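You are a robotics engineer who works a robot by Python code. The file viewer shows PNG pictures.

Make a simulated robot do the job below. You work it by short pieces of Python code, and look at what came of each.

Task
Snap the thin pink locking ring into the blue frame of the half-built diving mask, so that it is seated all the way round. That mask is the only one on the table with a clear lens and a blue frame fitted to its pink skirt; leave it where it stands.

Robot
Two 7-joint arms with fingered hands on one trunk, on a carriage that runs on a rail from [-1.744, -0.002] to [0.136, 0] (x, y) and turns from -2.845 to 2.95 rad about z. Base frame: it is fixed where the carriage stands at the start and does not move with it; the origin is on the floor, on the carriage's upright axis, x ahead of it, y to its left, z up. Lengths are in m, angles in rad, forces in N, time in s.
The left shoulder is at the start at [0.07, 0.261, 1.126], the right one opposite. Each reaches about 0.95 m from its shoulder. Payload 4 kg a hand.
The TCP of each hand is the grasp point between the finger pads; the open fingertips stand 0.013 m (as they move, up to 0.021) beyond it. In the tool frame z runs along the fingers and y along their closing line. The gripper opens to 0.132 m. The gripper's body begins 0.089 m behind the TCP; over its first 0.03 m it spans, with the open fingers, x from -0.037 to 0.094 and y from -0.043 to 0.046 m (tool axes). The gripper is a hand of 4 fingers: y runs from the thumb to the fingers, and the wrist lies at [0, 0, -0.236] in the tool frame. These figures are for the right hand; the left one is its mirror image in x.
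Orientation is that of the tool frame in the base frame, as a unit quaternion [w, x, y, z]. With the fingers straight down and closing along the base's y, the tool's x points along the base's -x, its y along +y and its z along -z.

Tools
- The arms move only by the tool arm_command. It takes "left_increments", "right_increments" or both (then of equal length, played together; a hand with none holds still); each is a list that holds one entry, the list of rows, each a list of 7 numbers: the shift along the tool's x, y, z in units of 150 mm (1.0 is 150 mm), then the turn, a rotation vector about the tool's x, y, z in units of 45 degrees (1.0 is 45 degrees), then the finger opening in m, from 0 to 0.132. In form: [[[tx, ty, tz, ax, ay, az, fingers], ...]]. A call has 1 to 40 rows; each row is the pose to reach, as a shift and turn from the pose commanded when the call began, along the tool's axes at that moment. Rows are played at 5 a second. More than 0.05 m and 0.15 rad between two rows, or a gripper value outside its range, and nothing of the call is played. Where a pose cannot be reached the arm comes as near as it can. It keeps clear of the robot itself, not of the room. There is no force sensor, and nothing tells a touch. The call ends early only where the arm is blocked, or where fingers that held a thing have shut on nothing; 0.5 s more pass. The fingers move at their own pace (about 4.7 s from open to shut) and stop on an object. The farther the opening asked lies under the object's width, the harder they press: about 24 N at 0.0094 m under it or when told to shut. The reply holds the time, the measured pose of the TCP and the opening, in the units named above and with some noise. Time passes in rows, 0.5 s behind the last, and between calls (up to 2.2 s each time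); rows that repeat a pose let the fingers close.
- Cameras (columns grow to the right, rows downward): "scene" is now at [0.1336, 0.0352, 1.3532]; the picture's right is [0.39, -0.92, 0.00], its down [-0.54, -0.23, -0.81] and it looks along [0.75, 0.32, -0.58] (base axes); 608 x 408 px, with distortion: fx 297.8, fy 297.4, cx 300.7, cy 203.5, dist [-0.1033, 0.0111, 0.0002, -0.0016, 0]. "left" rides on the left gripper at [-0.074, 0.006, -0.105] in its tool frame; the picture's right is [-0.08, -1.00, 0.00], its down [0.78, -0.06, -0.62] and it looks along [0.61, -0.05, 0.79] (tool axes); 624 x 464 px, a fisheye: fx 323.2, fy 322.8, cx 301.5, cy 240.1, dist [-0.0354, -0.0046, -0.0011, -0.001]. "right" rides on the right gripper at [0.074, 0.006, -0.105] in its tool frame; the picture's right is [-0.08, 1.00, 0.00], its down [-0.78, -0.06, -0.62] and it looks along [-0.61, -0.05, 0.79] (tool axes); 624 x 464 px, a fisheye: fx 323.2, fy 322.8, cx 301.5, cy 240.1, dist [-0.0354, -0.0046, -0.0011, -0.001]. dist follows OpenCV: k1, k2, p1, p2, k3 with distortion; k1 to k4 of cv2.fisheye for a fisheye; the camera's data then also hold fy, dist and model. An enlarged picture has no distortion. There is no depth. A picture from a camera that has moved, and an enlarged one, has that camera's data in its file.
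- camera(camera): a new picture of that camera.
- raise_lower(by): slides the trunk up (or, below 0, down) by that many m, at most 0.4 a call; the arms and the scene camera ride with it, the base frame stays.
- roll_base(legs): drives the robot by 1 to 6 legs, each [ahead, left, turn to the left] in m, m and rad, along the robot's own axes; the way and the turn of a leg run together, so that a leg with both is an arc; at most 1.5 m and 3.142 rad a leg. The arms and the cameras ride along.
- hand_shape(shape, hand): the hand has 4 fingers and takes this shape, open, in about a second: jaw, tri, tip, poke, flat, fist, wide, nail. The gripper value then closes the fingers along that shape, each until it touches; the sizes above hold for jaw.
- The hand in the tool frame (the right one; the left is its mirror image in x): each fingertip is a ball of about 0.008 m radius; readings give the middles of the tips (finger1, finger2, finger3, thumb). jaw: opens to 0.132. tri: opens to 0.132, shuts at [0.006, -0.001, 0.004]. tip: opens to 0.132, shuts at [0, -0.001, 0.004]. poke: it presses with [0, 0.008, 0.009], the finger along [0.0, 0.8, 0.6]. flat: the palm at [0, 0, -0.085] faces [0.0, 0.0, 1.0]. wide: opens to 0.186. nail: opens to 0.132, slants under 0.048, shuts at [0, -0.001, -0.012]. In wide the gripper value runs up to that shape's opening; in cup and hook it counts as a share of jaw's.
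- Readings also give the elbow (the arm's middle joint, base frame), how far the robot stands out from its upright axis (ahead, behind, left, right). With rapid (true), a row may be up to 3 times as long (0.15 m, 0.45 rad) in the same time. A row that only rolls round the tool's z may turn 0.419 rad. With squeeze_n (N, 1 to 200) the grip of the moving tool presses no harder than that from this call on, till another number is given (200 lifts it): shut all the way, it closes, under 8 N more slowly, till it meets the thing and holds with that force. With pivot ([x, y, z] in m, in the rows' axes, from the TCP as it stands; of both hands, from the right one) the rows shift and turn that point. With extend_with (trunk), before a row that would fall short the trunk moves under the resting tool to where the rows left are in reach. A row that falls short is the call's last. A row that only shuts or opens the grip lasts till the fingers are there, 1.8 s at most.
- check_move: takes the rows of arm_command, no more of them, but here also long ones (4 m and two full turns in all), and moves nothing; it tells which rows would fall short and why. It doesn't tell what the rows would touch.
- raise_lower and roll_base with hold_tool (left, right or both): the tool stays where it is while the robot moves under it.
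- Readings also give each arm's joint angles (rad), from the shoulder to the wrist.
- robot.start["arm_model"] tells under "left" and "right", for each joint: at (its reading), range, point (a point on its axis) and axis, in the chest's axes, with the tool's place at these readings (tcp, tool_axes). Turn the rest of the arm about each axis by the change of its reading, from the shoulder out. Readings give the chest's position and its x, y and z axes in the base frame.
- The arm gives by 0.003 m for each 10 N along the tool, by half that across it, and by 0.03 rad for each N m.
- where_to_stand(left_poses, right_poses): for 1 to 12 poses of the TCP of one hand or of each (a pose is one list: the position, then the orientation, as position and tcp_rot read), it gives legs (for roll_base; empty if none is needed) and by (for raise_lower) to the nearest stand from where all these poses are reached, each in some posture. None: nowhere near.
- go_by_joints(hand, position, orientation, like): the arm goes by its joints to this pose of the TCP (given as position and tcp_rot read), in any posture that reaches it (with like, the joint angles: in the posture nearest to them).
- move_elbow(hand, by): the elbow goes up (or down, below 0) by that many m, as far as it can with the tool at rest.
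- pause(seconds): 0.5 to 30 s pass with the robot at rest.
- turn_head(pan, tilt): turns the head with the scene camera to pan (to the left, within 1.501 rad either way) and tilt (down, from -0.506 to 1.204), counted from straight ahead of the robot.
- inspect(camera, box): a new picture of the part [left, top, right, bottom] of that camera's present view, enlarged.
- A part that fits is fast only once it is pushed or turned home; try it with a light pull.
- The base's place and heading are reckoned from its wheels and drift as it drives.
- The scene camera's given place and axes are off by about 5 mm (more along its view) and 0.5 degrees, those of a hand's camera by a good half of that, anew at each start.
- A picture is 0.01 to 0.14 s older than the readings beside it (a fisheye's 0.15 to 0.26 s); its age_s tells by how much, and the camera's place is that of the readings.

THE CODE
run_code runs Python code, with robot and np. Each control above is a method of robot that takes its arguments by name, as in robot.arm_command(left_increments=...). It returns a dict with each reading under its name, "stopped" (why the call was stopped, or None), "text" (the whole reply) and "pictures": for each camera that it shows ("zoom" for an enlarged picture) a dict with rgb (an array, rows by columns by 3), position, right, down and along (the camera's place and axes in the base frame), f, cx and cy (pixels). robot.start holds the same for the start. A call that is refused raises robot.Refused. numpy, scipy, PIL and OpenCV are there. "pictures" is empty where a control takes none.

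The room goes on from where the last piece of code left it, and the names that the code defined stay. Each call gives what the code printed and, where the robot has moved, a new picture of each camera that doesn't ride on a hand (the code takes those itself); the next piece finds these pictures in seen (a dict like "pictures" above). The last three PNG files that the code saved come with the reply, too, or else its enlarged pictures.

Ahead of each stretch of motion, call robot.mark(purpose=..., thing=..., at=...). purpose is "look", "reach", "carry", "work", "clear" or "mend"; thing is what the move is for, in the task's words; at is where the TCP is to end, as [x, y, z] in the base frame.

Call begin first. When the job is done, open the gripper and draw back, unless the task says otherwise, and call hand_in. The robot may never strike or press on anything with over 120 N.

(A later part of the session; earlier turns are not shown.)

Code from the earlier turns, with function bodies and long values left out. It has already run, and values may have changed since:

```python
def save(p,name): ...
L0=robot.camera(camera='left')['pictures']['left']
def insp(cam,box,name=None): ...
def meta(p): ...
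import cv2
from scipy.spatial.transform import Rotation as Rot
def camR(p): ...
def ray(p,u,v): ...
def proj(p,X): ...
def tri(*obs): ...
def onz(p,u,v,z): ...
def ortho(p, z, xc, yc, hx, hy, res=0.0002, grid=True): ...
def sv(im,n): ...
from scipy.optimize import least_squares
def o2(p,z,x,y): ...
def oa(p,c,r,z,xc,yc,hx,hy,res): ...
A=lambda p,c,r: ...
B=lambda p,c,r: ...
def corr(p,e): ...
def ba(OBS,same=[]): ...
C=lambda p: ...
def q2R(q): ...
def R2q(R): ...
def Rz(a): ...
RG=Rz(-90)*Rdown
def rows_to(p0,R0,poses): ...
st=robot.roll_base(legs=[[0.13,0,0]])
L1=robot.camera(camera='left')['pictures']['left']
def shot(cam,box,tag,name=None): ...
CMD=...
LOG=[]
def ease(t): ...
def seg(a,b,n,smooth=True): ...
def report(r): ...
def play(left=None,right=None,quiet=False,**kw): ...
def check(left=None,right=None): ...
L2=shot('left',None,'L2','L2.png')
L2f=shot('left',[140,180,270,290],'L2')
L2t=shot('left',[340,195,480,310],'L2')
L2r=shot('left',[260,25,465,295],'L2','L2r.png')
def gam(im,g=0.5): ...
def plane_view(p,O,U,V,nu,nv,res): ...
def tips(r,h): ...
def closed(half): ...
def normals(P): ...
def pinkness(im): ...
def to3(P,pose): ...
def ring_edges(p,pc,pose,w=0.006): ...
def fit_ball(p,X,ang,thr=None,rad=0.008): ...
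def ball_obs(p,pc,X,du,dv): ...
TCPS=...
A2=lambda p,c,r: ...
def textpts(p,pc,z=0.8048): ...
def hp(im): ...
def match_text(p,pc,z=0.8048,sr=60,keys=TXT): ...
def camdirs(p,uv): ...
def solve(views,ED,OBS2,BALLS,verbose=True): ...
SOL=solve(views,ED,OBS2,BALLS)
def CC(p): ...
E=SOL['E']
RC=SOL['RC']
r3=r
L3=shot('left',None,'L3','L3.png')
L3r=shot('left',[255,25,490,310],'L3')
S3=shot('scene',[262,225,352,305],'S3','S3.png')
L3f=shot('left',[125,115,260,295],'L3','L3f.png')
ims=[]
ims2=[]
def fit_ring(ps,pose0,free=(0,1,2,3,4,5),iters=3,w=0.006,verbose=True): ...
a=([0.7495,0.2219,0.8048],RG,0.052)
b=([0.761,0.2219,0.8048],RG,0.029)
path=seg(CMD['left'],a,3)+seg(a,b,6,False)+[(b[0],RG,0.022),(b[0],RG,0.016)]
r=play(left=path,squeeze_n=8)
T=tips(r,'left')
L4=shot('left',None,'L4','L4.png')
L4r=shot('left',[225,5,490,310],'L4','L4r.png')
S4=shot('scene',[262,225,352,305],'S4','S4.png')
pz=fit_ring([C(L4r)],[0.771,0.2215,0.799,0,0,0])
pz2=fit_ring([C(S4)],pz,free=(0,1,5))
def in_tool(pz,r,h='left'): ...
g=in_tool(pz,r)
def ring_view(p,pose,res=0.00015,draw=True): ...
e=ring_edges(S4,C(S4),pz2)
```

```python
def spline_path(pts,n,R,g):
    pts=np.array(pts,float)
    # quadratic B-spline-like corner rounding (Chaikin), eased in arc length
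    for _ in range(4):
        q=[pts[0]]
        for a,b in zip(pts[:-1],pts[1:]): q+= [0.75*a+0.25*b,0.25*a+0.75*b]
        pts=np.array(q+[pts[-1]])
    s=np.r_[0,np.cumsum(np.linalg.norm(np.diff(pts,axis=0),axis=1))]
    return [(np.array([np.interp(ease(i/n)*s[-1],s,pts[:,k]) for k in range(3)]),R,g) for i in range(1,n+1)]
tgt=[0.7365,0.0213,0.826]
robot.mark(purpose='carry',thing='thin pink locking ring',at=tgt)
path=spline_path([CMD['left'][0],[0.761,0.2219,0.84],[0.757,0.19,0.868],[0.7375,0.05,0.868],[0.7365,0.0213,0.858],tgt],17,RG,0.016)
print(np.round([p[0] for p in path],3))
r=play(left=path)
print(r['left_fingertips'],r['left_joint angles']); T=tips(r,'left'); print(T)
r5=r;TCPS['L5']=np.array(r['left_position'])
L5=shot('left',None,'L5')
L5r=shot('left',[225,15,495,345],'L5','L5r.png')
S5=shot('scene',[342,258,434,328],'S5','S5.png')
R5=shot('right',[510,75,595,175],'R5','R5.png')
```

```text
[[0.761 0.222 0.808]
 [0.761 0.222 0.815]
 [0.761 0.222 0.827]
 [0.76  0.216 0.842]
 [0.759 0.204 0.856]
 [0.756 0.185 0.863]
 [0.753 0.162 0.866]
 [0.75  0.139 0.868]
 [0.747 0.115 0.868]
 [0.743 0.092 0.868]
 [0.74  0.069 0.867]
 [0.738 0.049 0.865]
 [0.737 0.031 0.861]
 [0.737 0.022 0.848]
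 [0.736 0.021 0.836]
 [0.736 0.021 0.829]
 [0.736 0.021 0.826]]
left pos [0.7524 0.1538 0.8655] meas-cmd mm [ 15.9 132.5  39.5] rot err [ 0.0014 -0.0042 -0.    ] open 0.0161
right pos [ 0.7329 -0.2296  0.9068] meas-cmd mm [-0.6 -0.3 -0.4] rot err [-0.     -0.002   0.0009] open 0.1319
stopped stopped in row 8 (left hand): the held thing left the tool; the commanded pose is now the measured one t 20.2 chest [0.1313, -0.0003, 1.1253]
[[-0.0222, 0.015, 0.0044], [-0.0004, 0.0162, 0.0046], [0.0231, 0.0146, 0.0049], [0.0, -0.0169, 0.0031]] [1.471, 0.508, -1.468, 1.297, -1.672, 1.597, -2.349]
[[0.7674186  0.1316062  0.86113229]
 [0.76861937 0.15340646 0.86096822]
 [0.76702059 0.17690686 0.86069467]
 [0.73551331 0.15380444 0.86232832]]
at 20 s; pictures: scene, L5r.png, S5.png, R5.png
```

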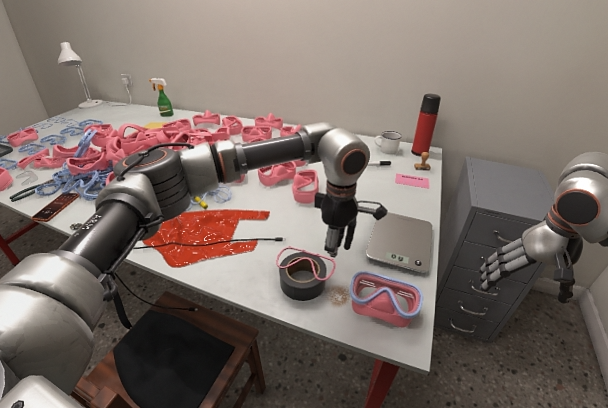

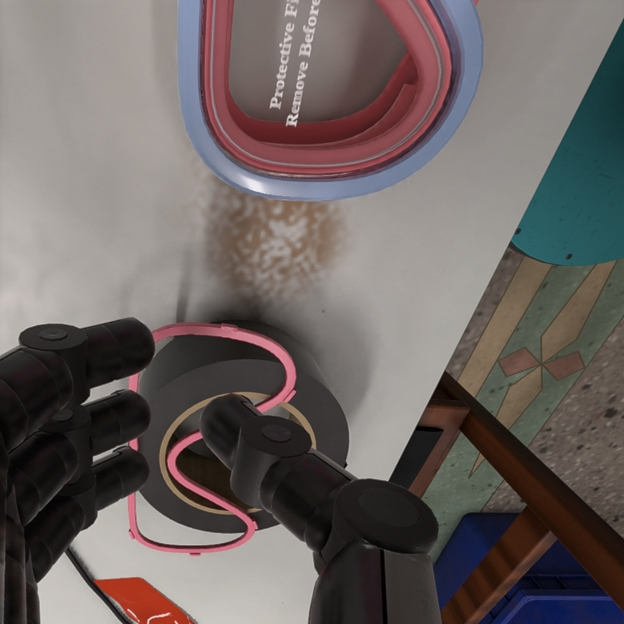

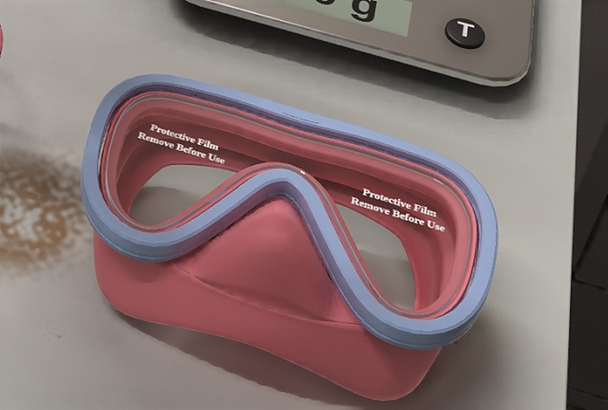

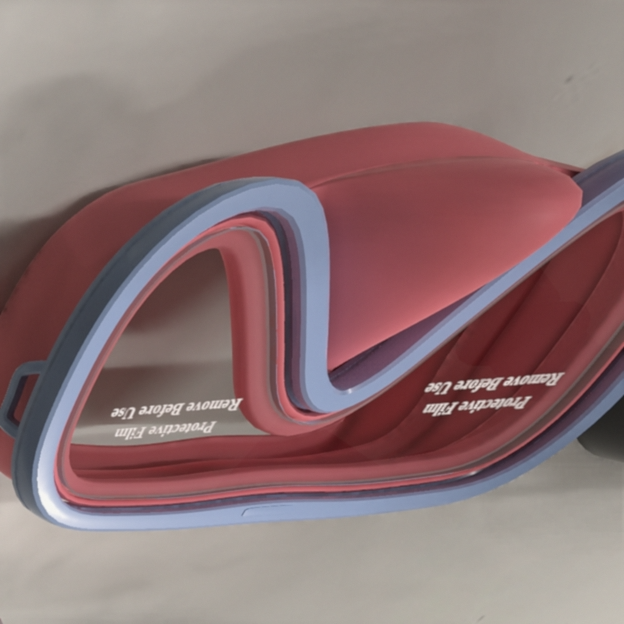

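```python
CMD['left']=[np.array(r['left_position']),q2R(r['left_tcp_rot']),0.016]
print(r['text'])
S5r=shot('scene',[262,225,352,305],'S5','S5r.png')
L5g=shot('left',[235,150,400,300],'L5','L5g.png')
pz=fit_ring([C(L5g)],[0.771,0.2215,0.799,0,0,0],w=0.009); pz2=fit_ring([C(S5r)],[0.771,0.2215,0.7995,0,0,0],free=(0,1,5),w=0.009)
sv(np.vstack([ortho(C(p),0.7975,0.735,0.2205,0.055,0.09,res=0.00018) for p in (L5g,S5r)]),'a.png')
```

```text
time_s: 20.2
left_position: [0.7524, 0.1538, 0.8655]
left_tcp_rot: [0.001, 0.707, 0.707, 0.002]
left_opening: 0.0161
left_shape: jaw
left_fingertips: [[-0.0222, 0.015, 0.0044], [-0.0004, 0.0162, 0.0046], [0.0231, 0.0146, 0.0049], [0.0, -0.0169, 0.0031]]
left_joint angles: [1.471, 0.508, -1.468, 1.297, -1.672, 1.597, -2.349]
left_elbow: [0.5421, 0.412, 1.0954]
right_position: [0.7329, -0.2296, 0.9068]
right_tcp_rot: [0.001, 0.003, 1.0, 0.0]
right_opening: 0.1319
right_shape: jaw
right_fingertips: [[0.0234, 0.0738, 0.0049], [-0.0002, 0.0736, 0.0048], [-0.0239, 0.0741, 0.0048], [0.0003, -0.0752, 0.0042]]
right_joint angles: [1.236, 0.625, -1.068, 1.817, 1.368, -1.923, -0.483]
right_elbow: [0.502, -0.4586, 1.035]
left joints allow a turn about the tool's z of: [0.524, -5.411]
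trunk travel left (down, up): [-0.603, 0.337]
robot x, y, heading: [0.1305, 0.0036, -0.007]
stands out: [0.712, 2.085, 0.489, 0.537]
chest position: [0.1313, -0.0003, 1.1253]
chest axes: [[1.0, -0.0069, -0.0001], [0.0069, 1.0, 0.0006], [0.0001, -0.0006, 1.0]]
head pan, tilt: [0.398, 0.621]
stopped in row 8 (left hand): the held thing left the tool; the commanded pose is now the measured one
ring [0.769  0.2188 0.7988] [-0.0022  0.0007  0.0058] n [63] rms mm 0.11
ring [0.77   0.2218 0.7995] [0.     0.     0.0022] n [120] rms mm 0.11
at 20 s; pictures: S5r.png, L5g.png, a.png
```

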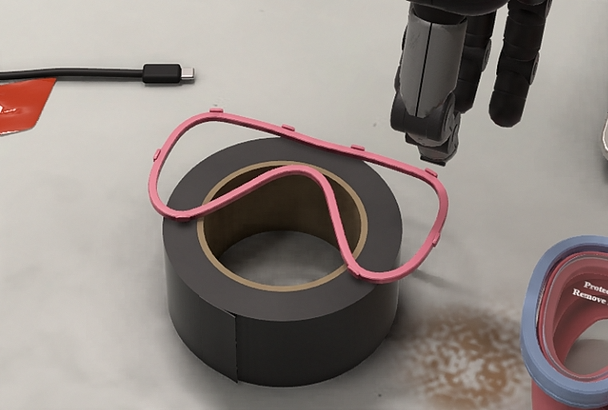

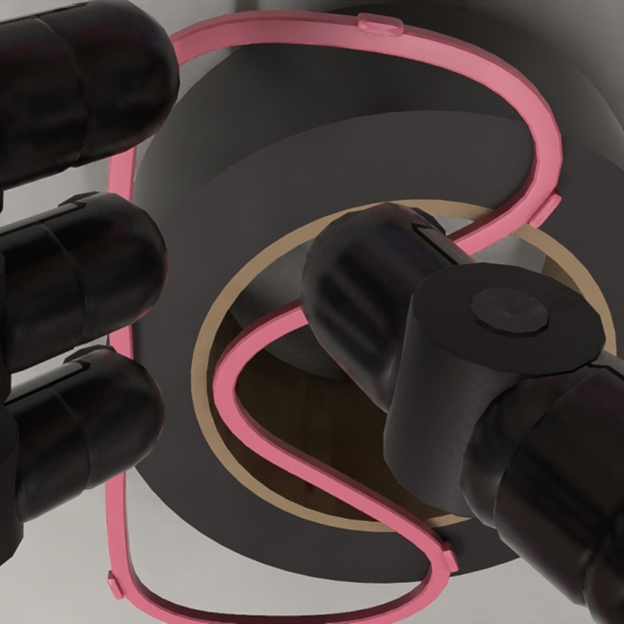

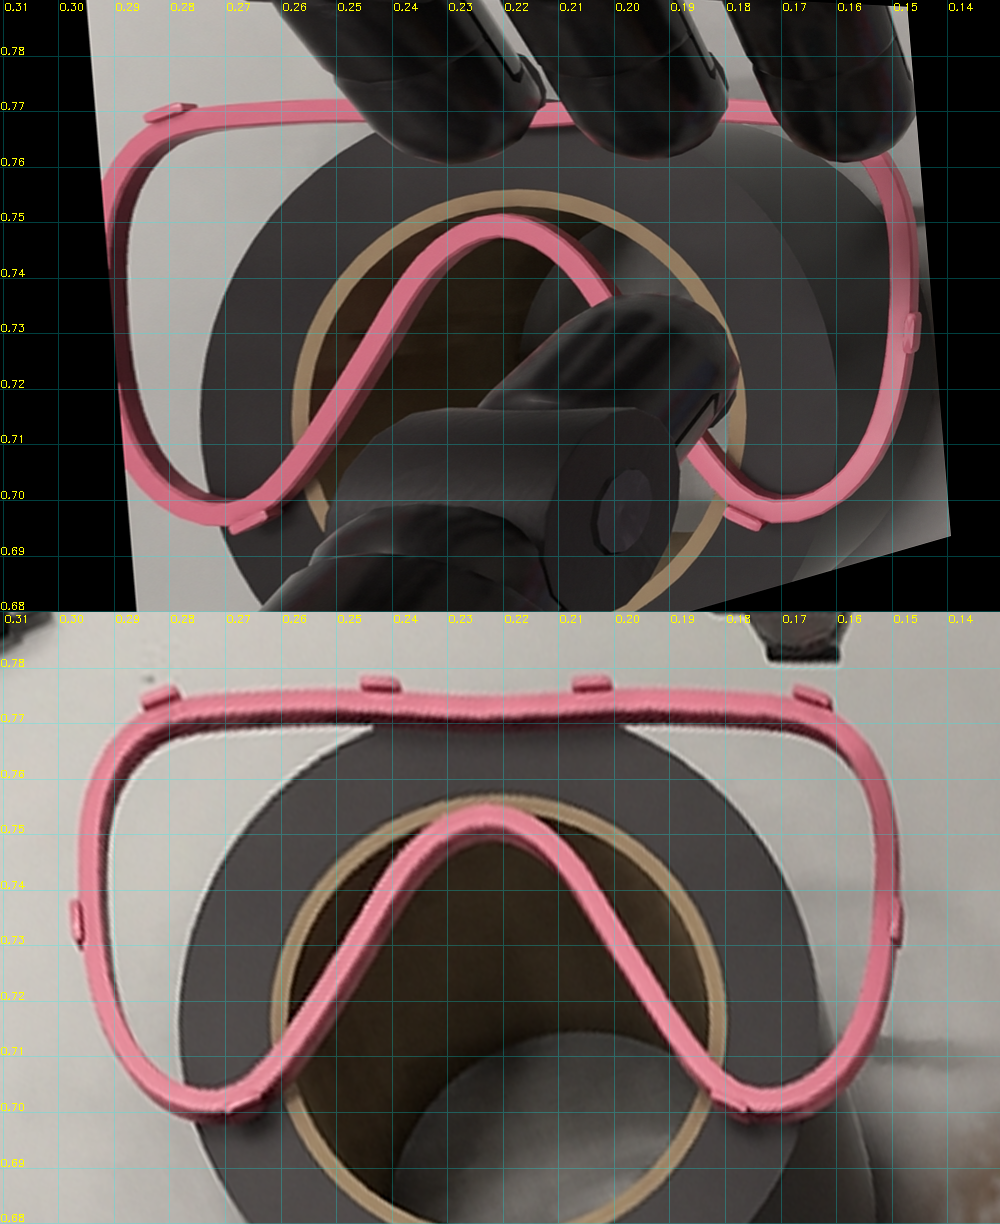

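```python
a=shot('scene',[548,275,584,309],'S5'); b=shot('scene',[318,232,356,262],'S5'); c=shot('left',[295,185,365,245],'L5'); d=shot('left',[225,180,290,240],'L5')
e1=shot('right',[105,205,170,265],'R5'); e2=shot('scene',[474,262,510,296],'S5')
sv(np.hstack([gam(p['rgb'],0.45) for p in (a,b,e2)]),'a.png')
sv(np.hstack([gam(p['rgb'],0.45) for p in (c,d,e1)]),'b.png')
r2=LOG[0][0]; Rt=q2R(r2['left_tcp_rot']).as_matrix(); O=np.array(r2['left_position'])
def side(p,O,Rt,x=0):
    im=gam(plane_view(C(p),O+Rt@[x,0.07,-0.045],-Rt[:,1],Rt[:,2],1400,600,0.0001),0.45).copy(); return im
im=np.maximum(side(L2f,O,Rt),side(L2t,O,Rt))
for k in range(0,1400,100): cv2.line(im,(k,0),(k,600),(0,200,200),1)
for k in range(50,600,100): cv2.line(im,(0,k),(1400,k),(0,200,200),1)
sv(im,'c.png')
```

```text
at 20 s; pictures: a.png, b.png, c.png
```

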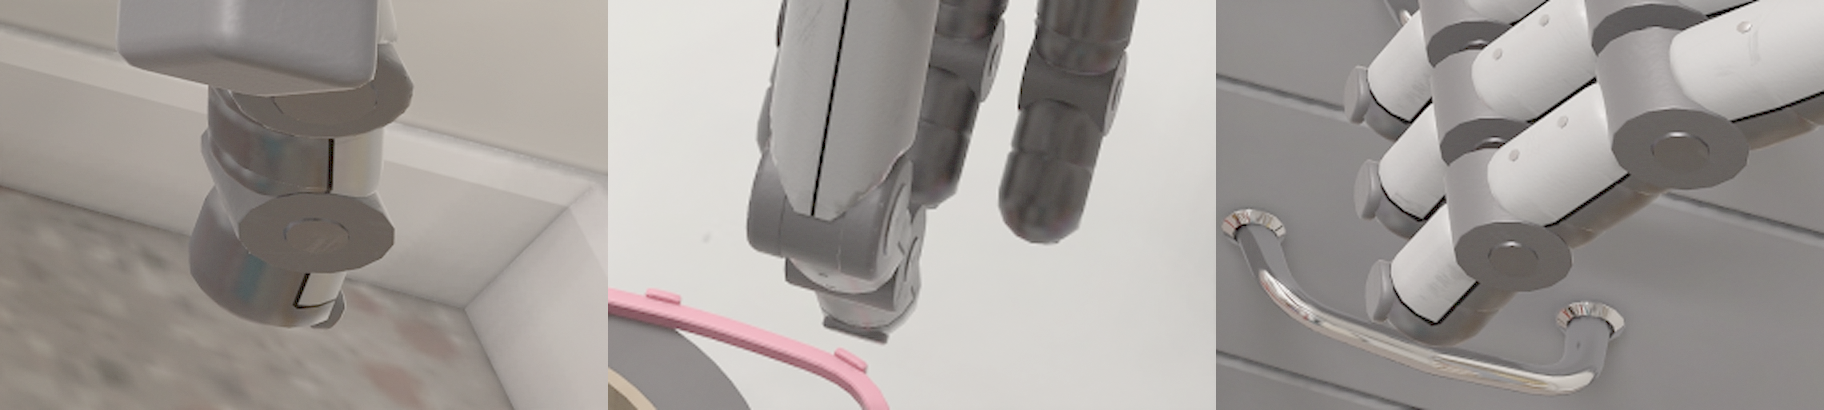

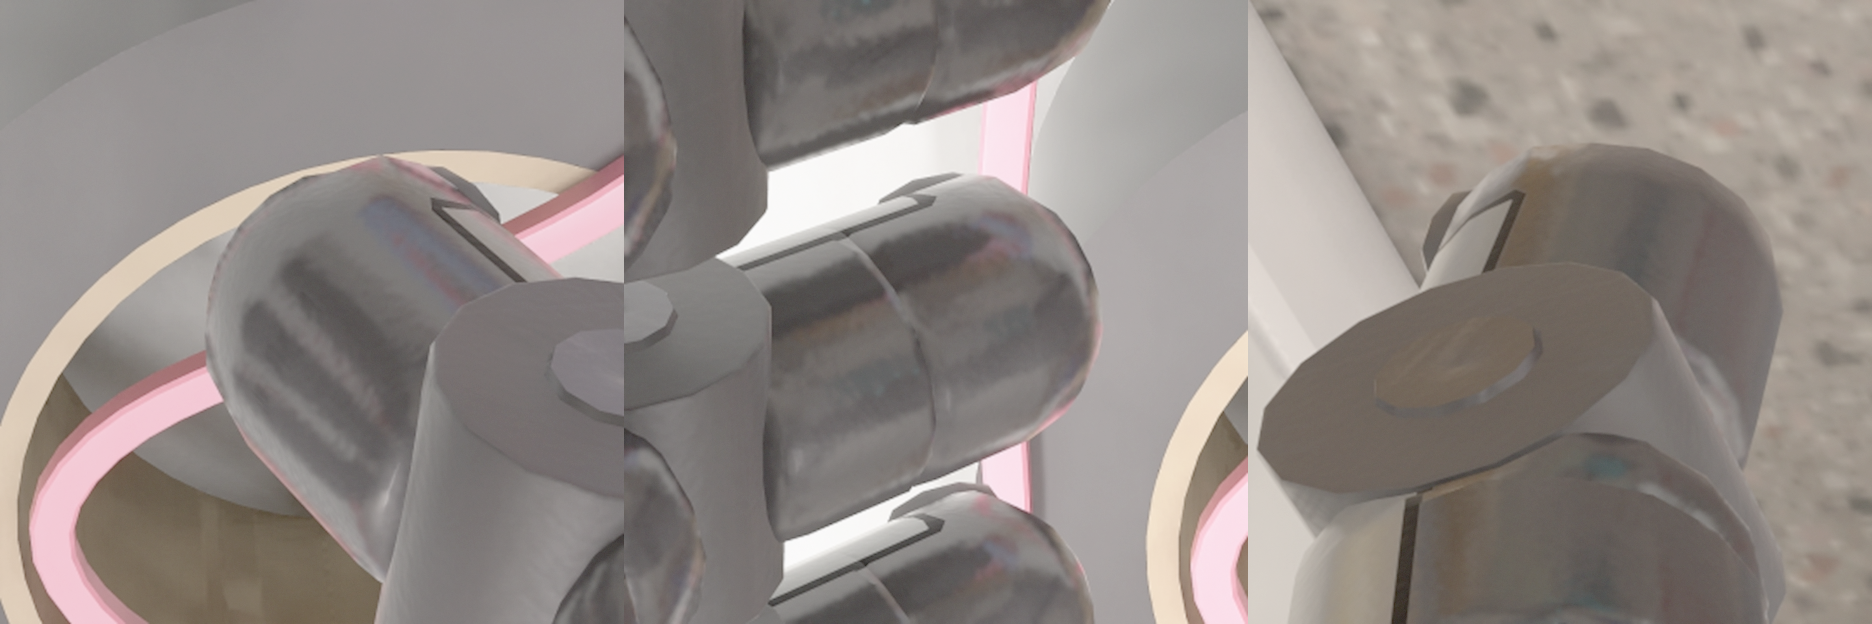

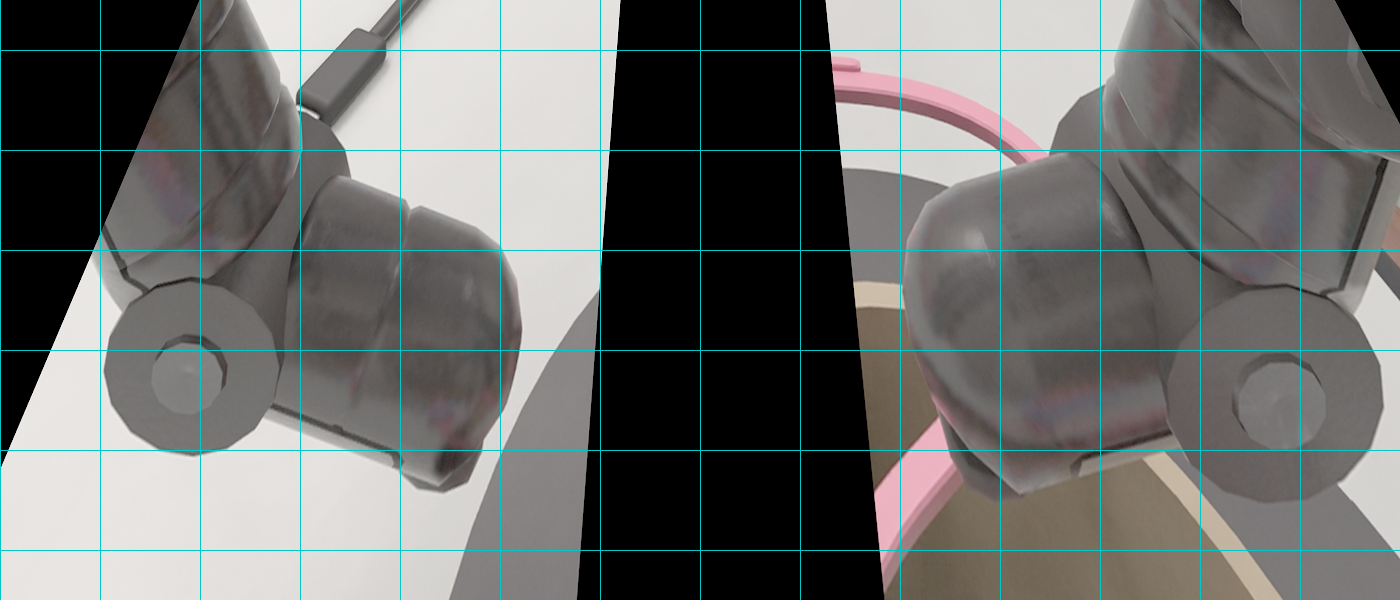

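```python
r4=LOG[2][0]; T4=tips(r4,'left'); print(T4)
def bv(p,t,rad,sc=1.0):
    im,_,_=fit_ball(C(p),t,0); im=gam(im).copy(); cv2.circle(im,(200,200),rad,(0,255,0),1); return im
ims=[bv(L4r,T4[k],73 if k<3 else 85) for k in range(4)]; ims2=[bv(S4,T4[k],73 if k<3 else 85) for k in range(4)]
sv(np.vstack([np.hstack(ims),np.hstack(ims2)]),'a.png')
for p,p0 in ((S3,SOL['rp']),(S4,[0.773,0.222,0.799,0,0,0]),(S5r,[0.77,0.222,0.799,0,0,0])): fit_ring([C(p)],p0)
fit_ring([C(S4),C(L4r)],[0.773,0.222,0.799,0,0,0]);fit_ring([C(S3),C(L3r)],SOL['rp']);fit_ring([C(S5r),C(L5g)],[0.77,0.222,0.799,0,0,0])
q=shot('left',[290,255,350,305],'L5','q.png')
sv(cv2.resize(gam(S4['rgb'][90:290,150:460],0.6),None,fx=4,fy=4,interpolation=cv2.INTER_CUBIC),'b.png')
```

```text
[[0.78171492 0.1995     0.79945405]
 [0.78151435 0.2215     0.79965349]
 [0.78161463 0.2447     0.79955377]
 [0.74440884 0.2223     0.80154853]]
ring [0.7493 0.2206 0.8   ] [-0.0002  0.0021  0.0003] n [105] rms mm 0.12
ring [0.7717 0.2217 0.8006] [ 0.0002 -0.0023 -0.0025] n [101] rms mm 0.18
ring [0.7695 0.2216 0.8   ] [-0.      0.0023  0.0018] n [120] rms mm 0.1
ring [0.7735 0.2223 0.7987] [ 0.0037 -0.0069 -0.0005] n [101, 77] rms mm 0.45
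ring [0.7499 0.2207 0.7993] [-0.006  -0.0058 -0.0015] n [105, 100] rms mm 0.33
ring [0.7687 0.2213 0.8008] [-0.0005  0.0042  0.0017] n [120, 30] rms mm 0.66
at 20 s; pictures: a.png, q.png, b.png
```

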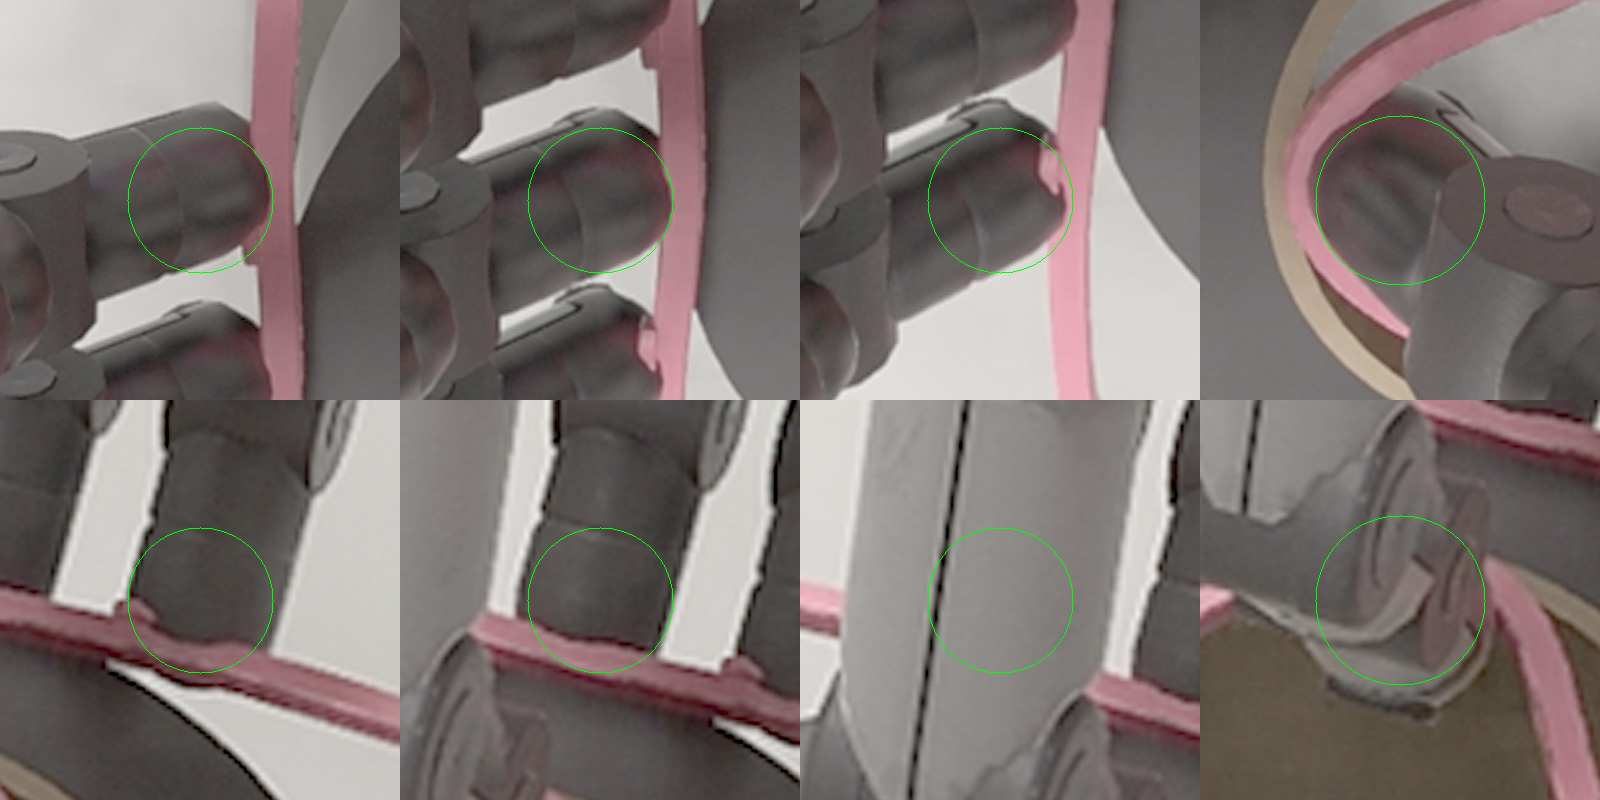

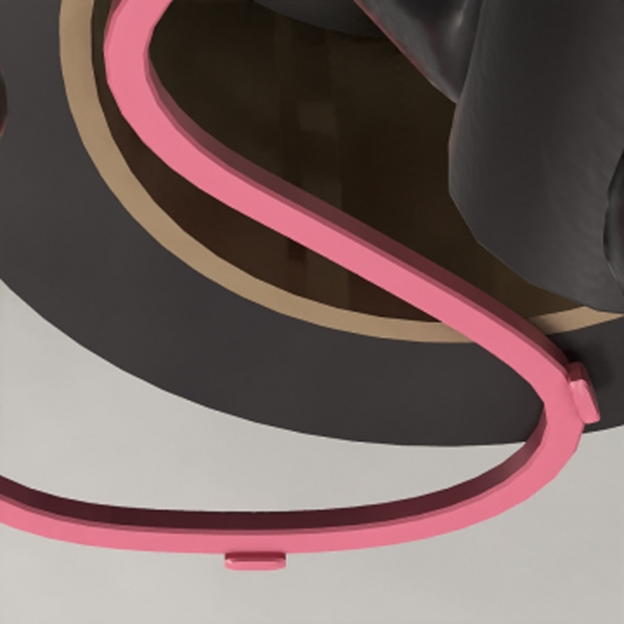

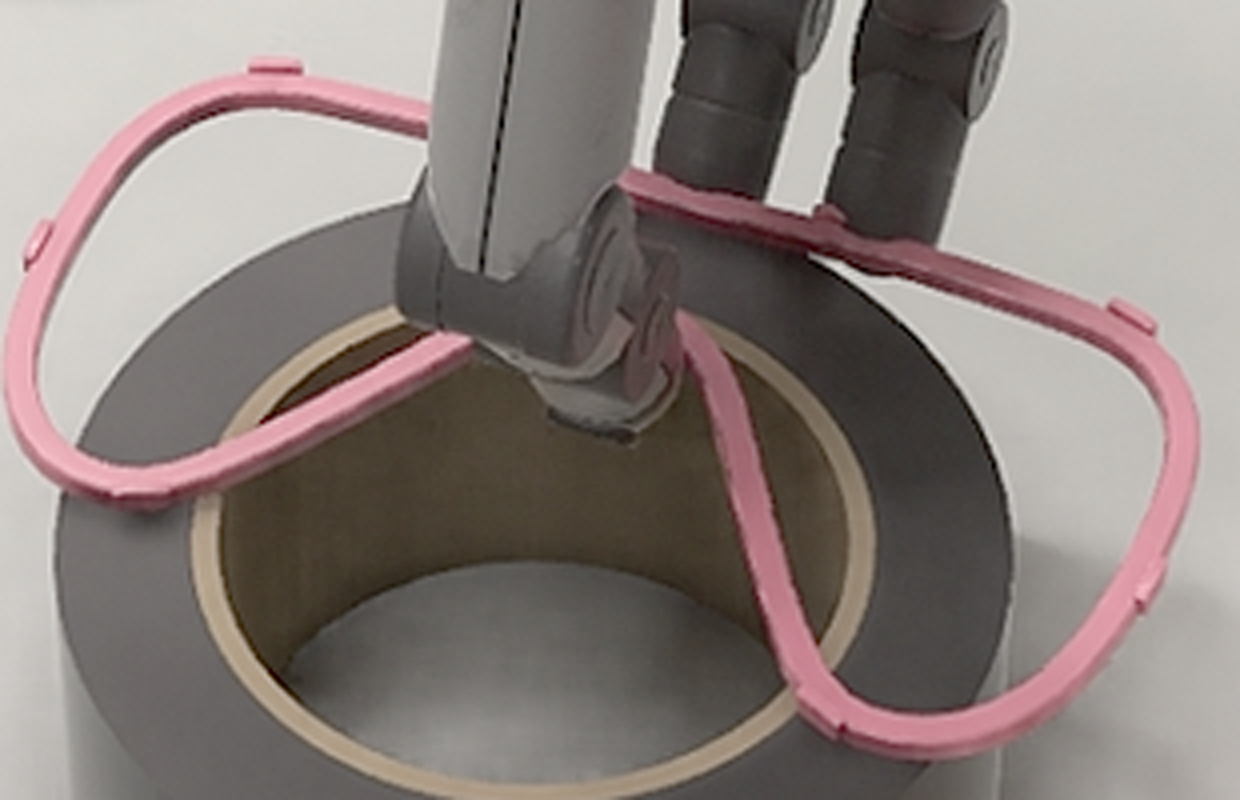

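```python
T5=tips(r5,'left'); T1=tips(st,'left'); L1['cam']='left';L1['shot']='L1'
S5h=shot('scene',[305,205,385,270],'S5')
rows=[[bv(L5r,T5[k],73 if k<3 else 85) for k in range(4)],[bv(S5h,T5[k],73 if k<3 else 85) for k in range(4)],[bv(L1,T1[k],73 if k<3 else 85) for k in range(4)],[bv(L4,T4[k],73 if k<3 else 85) for k in range(4)]]
sv(np.vstack([np.hstack(x) for x in rows]),'a.png')
for p,rr in ((L0,robot.start),(L1,st),(L2,r2),(L3,r3),(L4,r4),(L5,r5)):
    Rt=q2R(rr['left_tcp_rot']); print(np.round(Rt.inv().apply(p['position']-rr['left_position']),4),np.round(Rt.inv().apply(p['along']),4))
```

```text
[-0.0743  0.006  -0.1062] [ 0.6147 -0.0483  0.7873]
[-0.0715  0.0056 -0.1064] [ 0.6126 -0.0472  0.7891]
[-0.073   0.0051 -0.1041] [ 0.6167 -0.0483  0.7857]
[-0.0722  0.0055 -0.1044] [ 0.6141 -0.0487  0.7878]
[-0.0743  0.0051 -0.1038] [ 0.6143 -0.0474  0.7877]
[-0.074   0.0045 -0.1035] [ 0.6151 -0.0502  0.7869]
at 20 s; pictures: a.png
```

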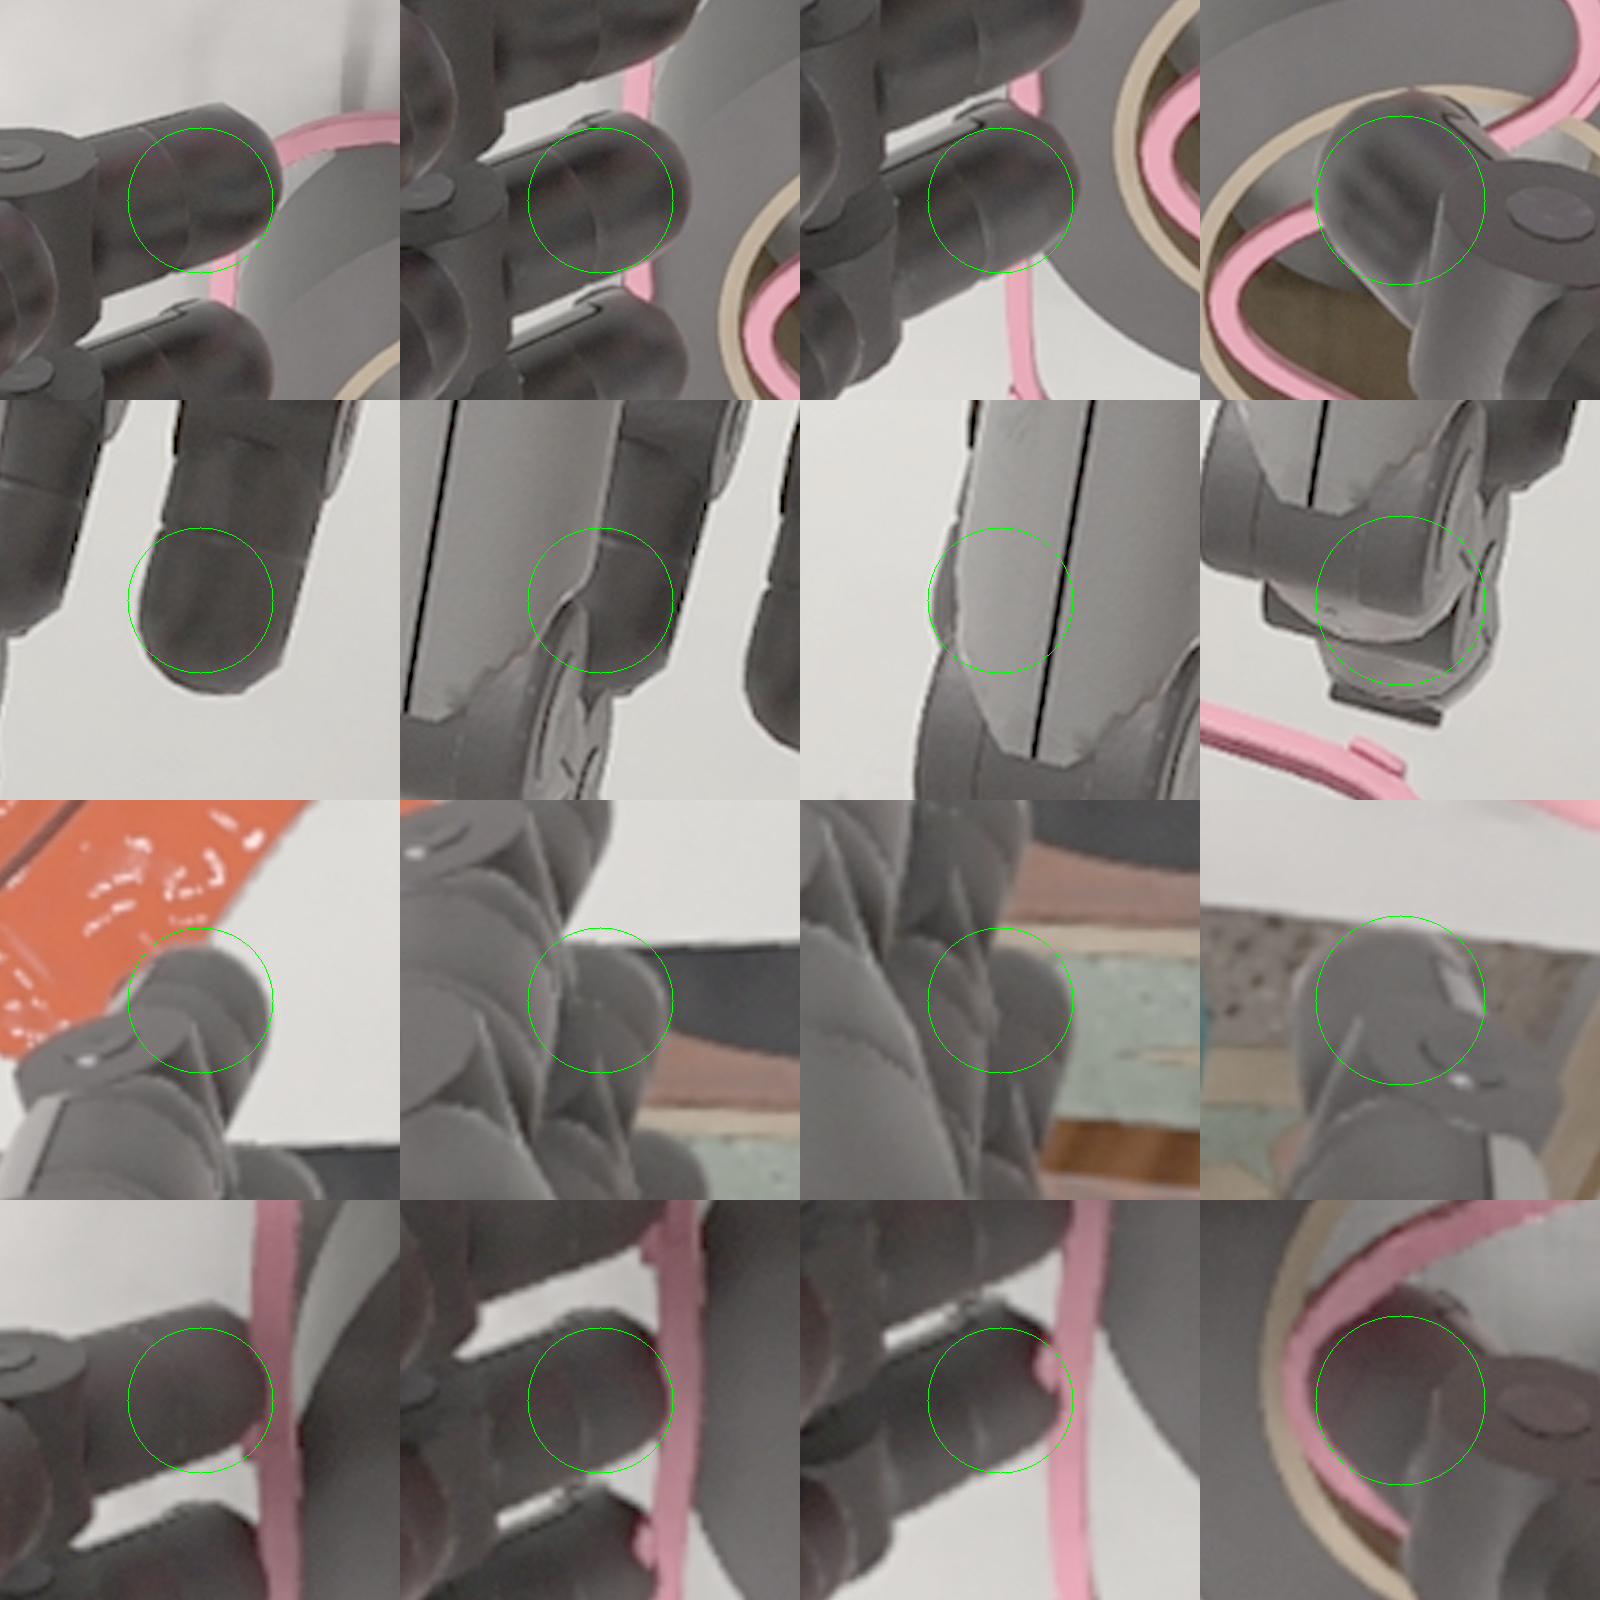

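```python
T3=tips(r3,'left'); T2=tips(r2,'left')
BO=[]
for p,pc,Tt,rr,offs in ((L3f,C(L3f),T3,r3,{0:(-.2,.1),1:(-1.2,0),2:(0,0)}),(L3r,C(L3r),T3,r3,{3:(-.3,-.3)}),(L4r,C(L4r),T4,r4,{0:(0,-2),1:(-.2,-1.5),2:(-.7,-2),3:(-.7,-2.2)}),(L5r,C(L5r),T5,r5,{0:(.9,-2),1:(1.7,-1.2),2:(.7,-2),3:(0,-2)}),(L1,C(L1),T1,st,{0:(0,1.7),1:(-.5,1.7),2:(.2,2.2),3:(-2.2,1.2)}),(L2f,L2f,T2,r2,{1:(-.8,-1.9)}),(L2t,L2t,T2,r2,{3:(-.3,-2)})):
    for k,o in offs.items(): BO.append((ball_obs(p,pc,Tt[k],*o),np.array(rr['left_fingertips'][k])))
MR=Rot.from_matrix([q2R(rr['left_tcp_rot']).as_matrix().T@camR(p) for p,rr in ((L0,robot.start),(L1,st),(L2,r2),(L3,r3),(L4,r4),(L5,r5))]).mean().as_matrix()
MP=np.array([-0.0738,0.0057,-0.105])
def TC(p,e=None,pos=np.zeros(3),R=Rot.identity()):
    q=dict(p);q['position']=np.array(pos)+R.apply(MP);q['right'],q['down'],q['along']=(R.as_matrix()@MR).T
    return corr(q,EL if e is None else e)
def f(e):
    res=[(e-np.r_[0,0,0,E['left'][3:]])/[.002,.002,.004,.002,.002,.002]]
    for (p,u,v),X in BO:
        o,d=ray(TC(p,e),u,v);w=X-o;res.append((w-d*(w@d))/0.0005)
    return np.concatenate(res)
s=least_squares(f,np.zeros(6),x_scale=0.001);EL=s.x;print(np.round(EL*1000,1),np.round(np.sqrt(np.diag(np.linalg.inv(s.jac.T@s.jac)))*1000,1),s.cost)
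for p,cm,p0 in ((L2r,[0.7425,0.2215,0.83],0.749),(L3r,[0.7495,0.2214,0.821],0.749),(L4r,[0.761,0.2219,0.8048],0.772),(L5g,r5['left_position'],0.769)):
    pz=fit_ring([TC(p,None,cm,RG)],[p0,0.221,0.799,0,0,0],w=0.008); print('   rel. TCP',np.round((pz[:3]-cm)*1000,1))
```

```text
[ 0.9  2.4 -2.5 -2.4  4.2  0.8] [0.3 0.3 0.4 2.  1.9 1.7] 21.228501501707818
ring [0.7479 0.2206 0.8002] [-0.0043  0.004  -0.0003] n [108] rms mm 0.22
   rel. TCP [  5.4  -0.9 -29.8]
ring [0.7491 0.221  0.8001] [-0.0027  0.0036  0.0013] n [100] rms mm 0.13
   rel. TCP [ -0.4  -0.4 -20.9]
ring [0.7716 0.2224 0.8009] [-0.0019 -0.0017 -0.0019] n [78] rms mm 0.37
   rel. TCP [10.6  0.5 -3.9]
ring [0.7695 0.2191 0.8008] [-0.0039  0.0059  0.0029] n [65] rms mm 0.1
   rel. TCP [ 17.1  65.3 -64.7]
at 20 s; pictures: none, as the robot has not moved
```

```python
robot.mark(purpose='mend',thing='thin pink locking ring',at=[0.7635,0.2212,0.806])
r=robot.hand_shape(shape='nail',hand='left'); CMD['left'][2]=0.132
print(r['left_position'],r['left_tcp_rot'])
CMD['left'][0]=(np.array(r['left_position'])+r5['left_position'])/2
CMD['left'][1]=RG
r=play(left=seg(CMD['left'],([0.7635,0.2212,0.806],RG,0.034),17)[:0]+[(p,R,0.132+(0.034-0.132)*(i+1)/17) for i,(p,R,g) in enumerate(spline_path([CMD['left'][0],[0.7635,0.2212,0.86],[0.7635,0.2212,0.806]],17,RG,0))])
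r6=r;print(r['left_fingertips'])
L6r=shot('left',[225,25,465,335],'L6','L6r.png'); S6=shot('scene',[262,225,352,305],'S6','S6.png')
def HC(p): return TC(p,None,CMD['left'][0],CMD['left'][1])
pz=fit_ring([HC(L6r)],[0.7695,0.2215,0.8,0,0,0],w=0.008); print('   rel. TCP',np.round((pz[:3]-CMD['left'][0])*1000,1))
```

```text
[0.752, 0.154, 0.8646] [0.001, 0.707, 0.707, 0.001]
left pos [0.7634 0.2205 0.807 ] meas-cmd mm [-0.1 -0.7  1. ] rot err [ 0.     -0.0028 -0.    ] open 0.0377
right pos [ 0.7328 -0.2292  0.907 ] meas-cmd mm [-0.7  0.1 -0.2] rot err [-0.     -0.002   0.0009] open 0.1319
stopped None t 25.0 chest [0.1308, -0.0004, 1.1269]
[[-0.0228, 0.0999, -0.0098], [-0.0002, 0.0256, -0.0105], [0.0229, 0.1017, -0.0107], [0.0, -0.0305, -0.0126]]
ring [0.7698 0.2225 0.7988] [-0.0012  0.0062  0.0015] n [114] rms mm 0.22
   rel. TCP [ 6.3  1.3 -7.2]
at 25 s; pictures: scene, L6r.png, S6.png
```

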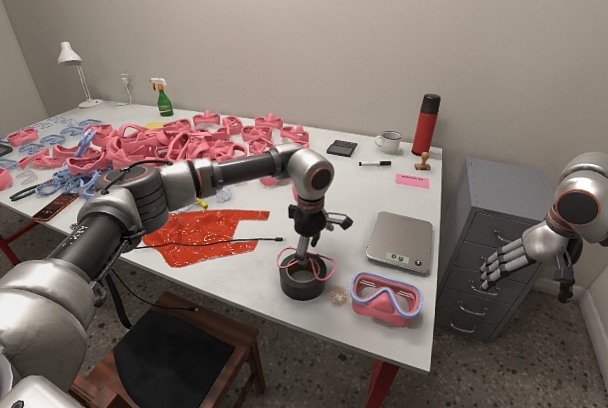

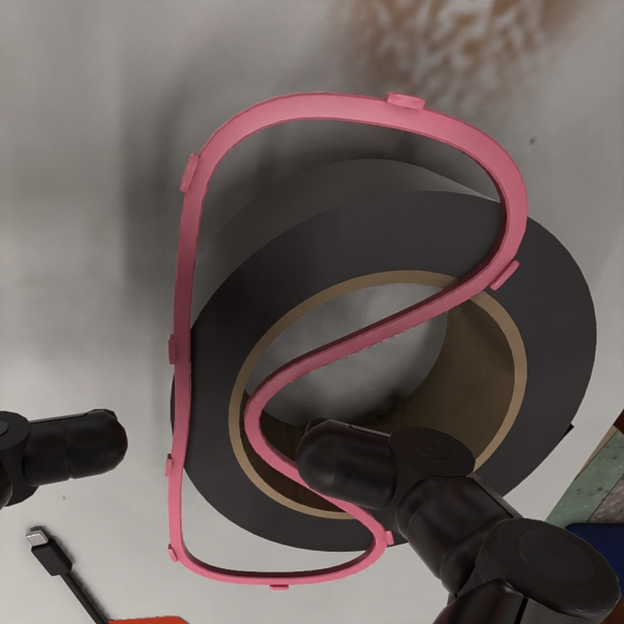

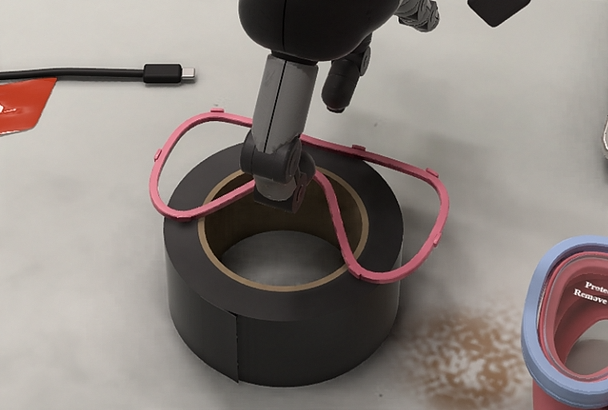

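```python
L6f=shot('left',[190,190,270,265],'L6'); L6t=shot('left',[335,195,425,275],'L6'); S6z=shot('scene',[285,225,330,275],'S6')
T6=CMD['left'][0]+RG.apply(r6['left_fingertips'])
def bv2(q,t,rad):
    im,_,_=fit_ball(q,t,0); im=gam(im,0.45).copy(); cv2.circle(im,(200,200),rad,(0,255,0),1); return cv2.resize(im,None,fx=1.5,fy=1.5)
ps=fit_ring([C(S6)],[0.7695,0.2215,0.8,0,0,0],free=(0,1,5))
sh=ps[:3]-pz[:3];print(sh)
sv(np.vstack([np.hstack([bv2(HC(L6f),T6[1],73),bv2(HC(L6t),T6[3],85)]),np.hstack([bv2(C(S6z),T6[1]+sh,73),bv2(C(S6z),T6[3]+sh,85)])]),'a.png')
```

```text
ring [0.7696 0.2217 0.8   ] [0.     0.     0.0013] n [103] rms mm 0.16
[-0.00023927 -0.00083588  0.00115109]
at 25 s; pictures: a.png
```

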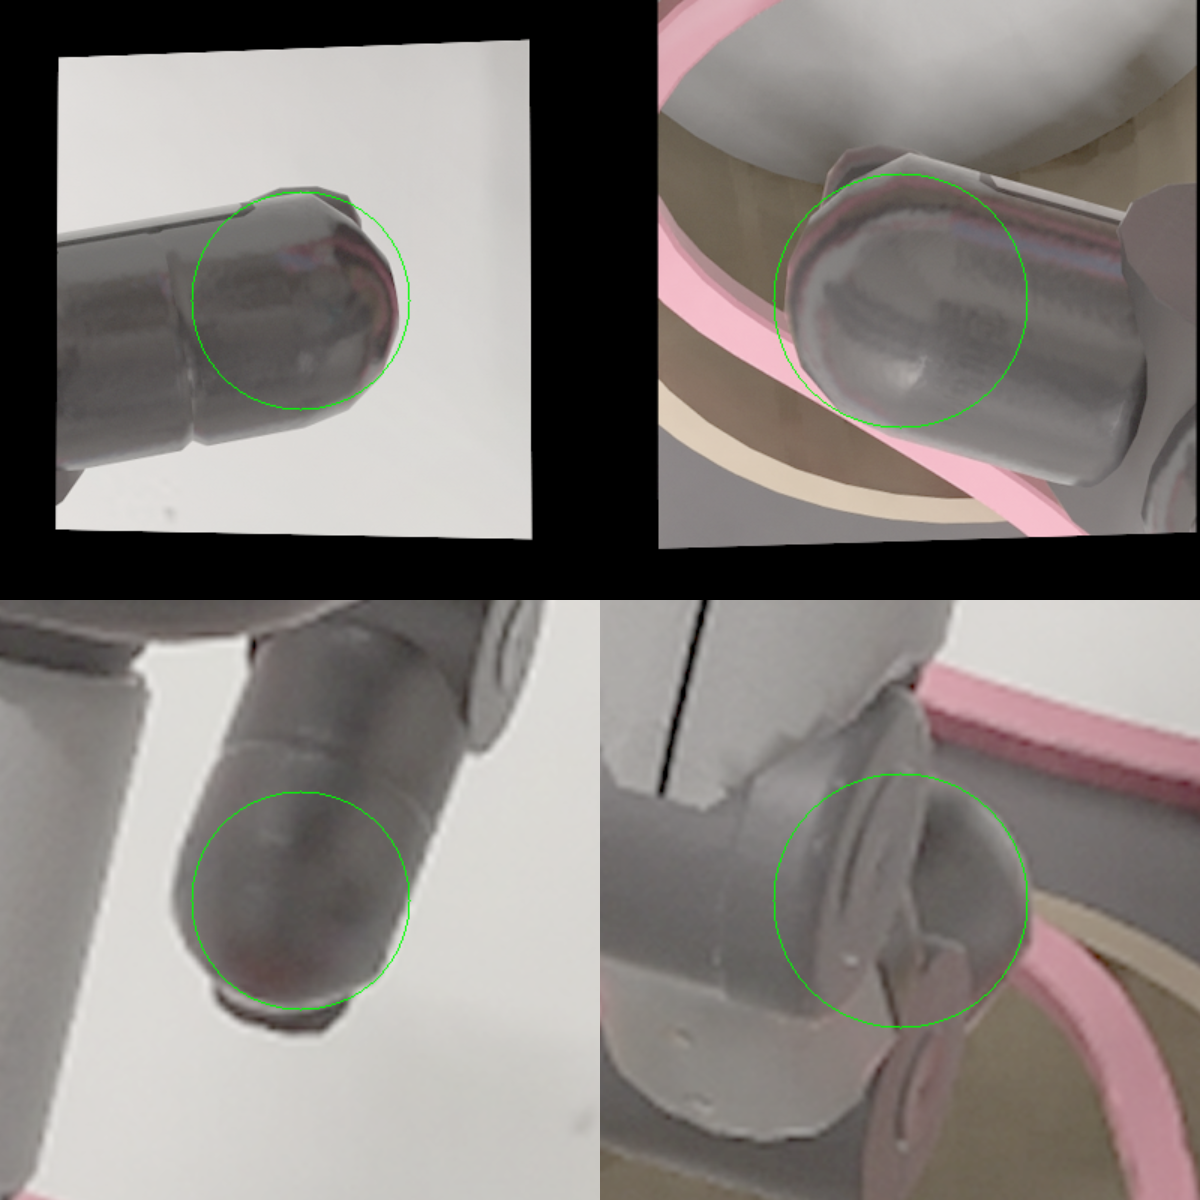

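```python
g=[0.7642,0.2221,0.7932]
robot.mark(purpose='reach',thing='thin pink locking ring',at=g)
r=play(left=seg(CMD['left'],(g,RG,0.034),3)+[(g,RG,0.0)],squeeze_n=5)
r7=r;print(r['left_fingertips'])
L7r=shot('left',[225,25,480,350],'L7','L7r.png'); L7z=shot('left',[230,185,400,290],'L7'); sv(gam(L7z['rgb'],0.6),'L7z.png'); S7=shot('scene',[262,225,352,305],'S7','S7.png')
pz=fit_ring([HC(L7r)],[0.772,0.2225,0.799,0,0,0],w=0.008); print('   rel. TCP',np.round((pz[:3]-CMD['left'][0])*1000,1))
```

```text
left pos [0.7641 0.2219 0.7946] meas-cmd mm [-0.1 -0.2  1.4] rot err [ 0.     -0.0028 -0.    ] open 0.0165
right pos [ 0.7325 -0.2292  0.9072] meas-cmd mm [-1.   0.1  0. ] rot err [-0.     -0.002   0.0009] open 0.1319
stopped None t 27.4 chest [0.1305, -0.0004, 1.1269]
[[-0.0234, 0.0954, -0.0066], [0.0001, 0.0138, -0.0109], [0.0231, 0.0943, -0.005], [-0.0004, -0.0204, -0.0128]]
ring [0.7717 0.2235 0.7987] [-0.0006  0.0089  0.0064] n [100] rms mm 0.41
   rel. TCP [7.5 1.4 5.5]
at 27 s; pictures: scene, L7r.png, L7z.png, S7.png
```

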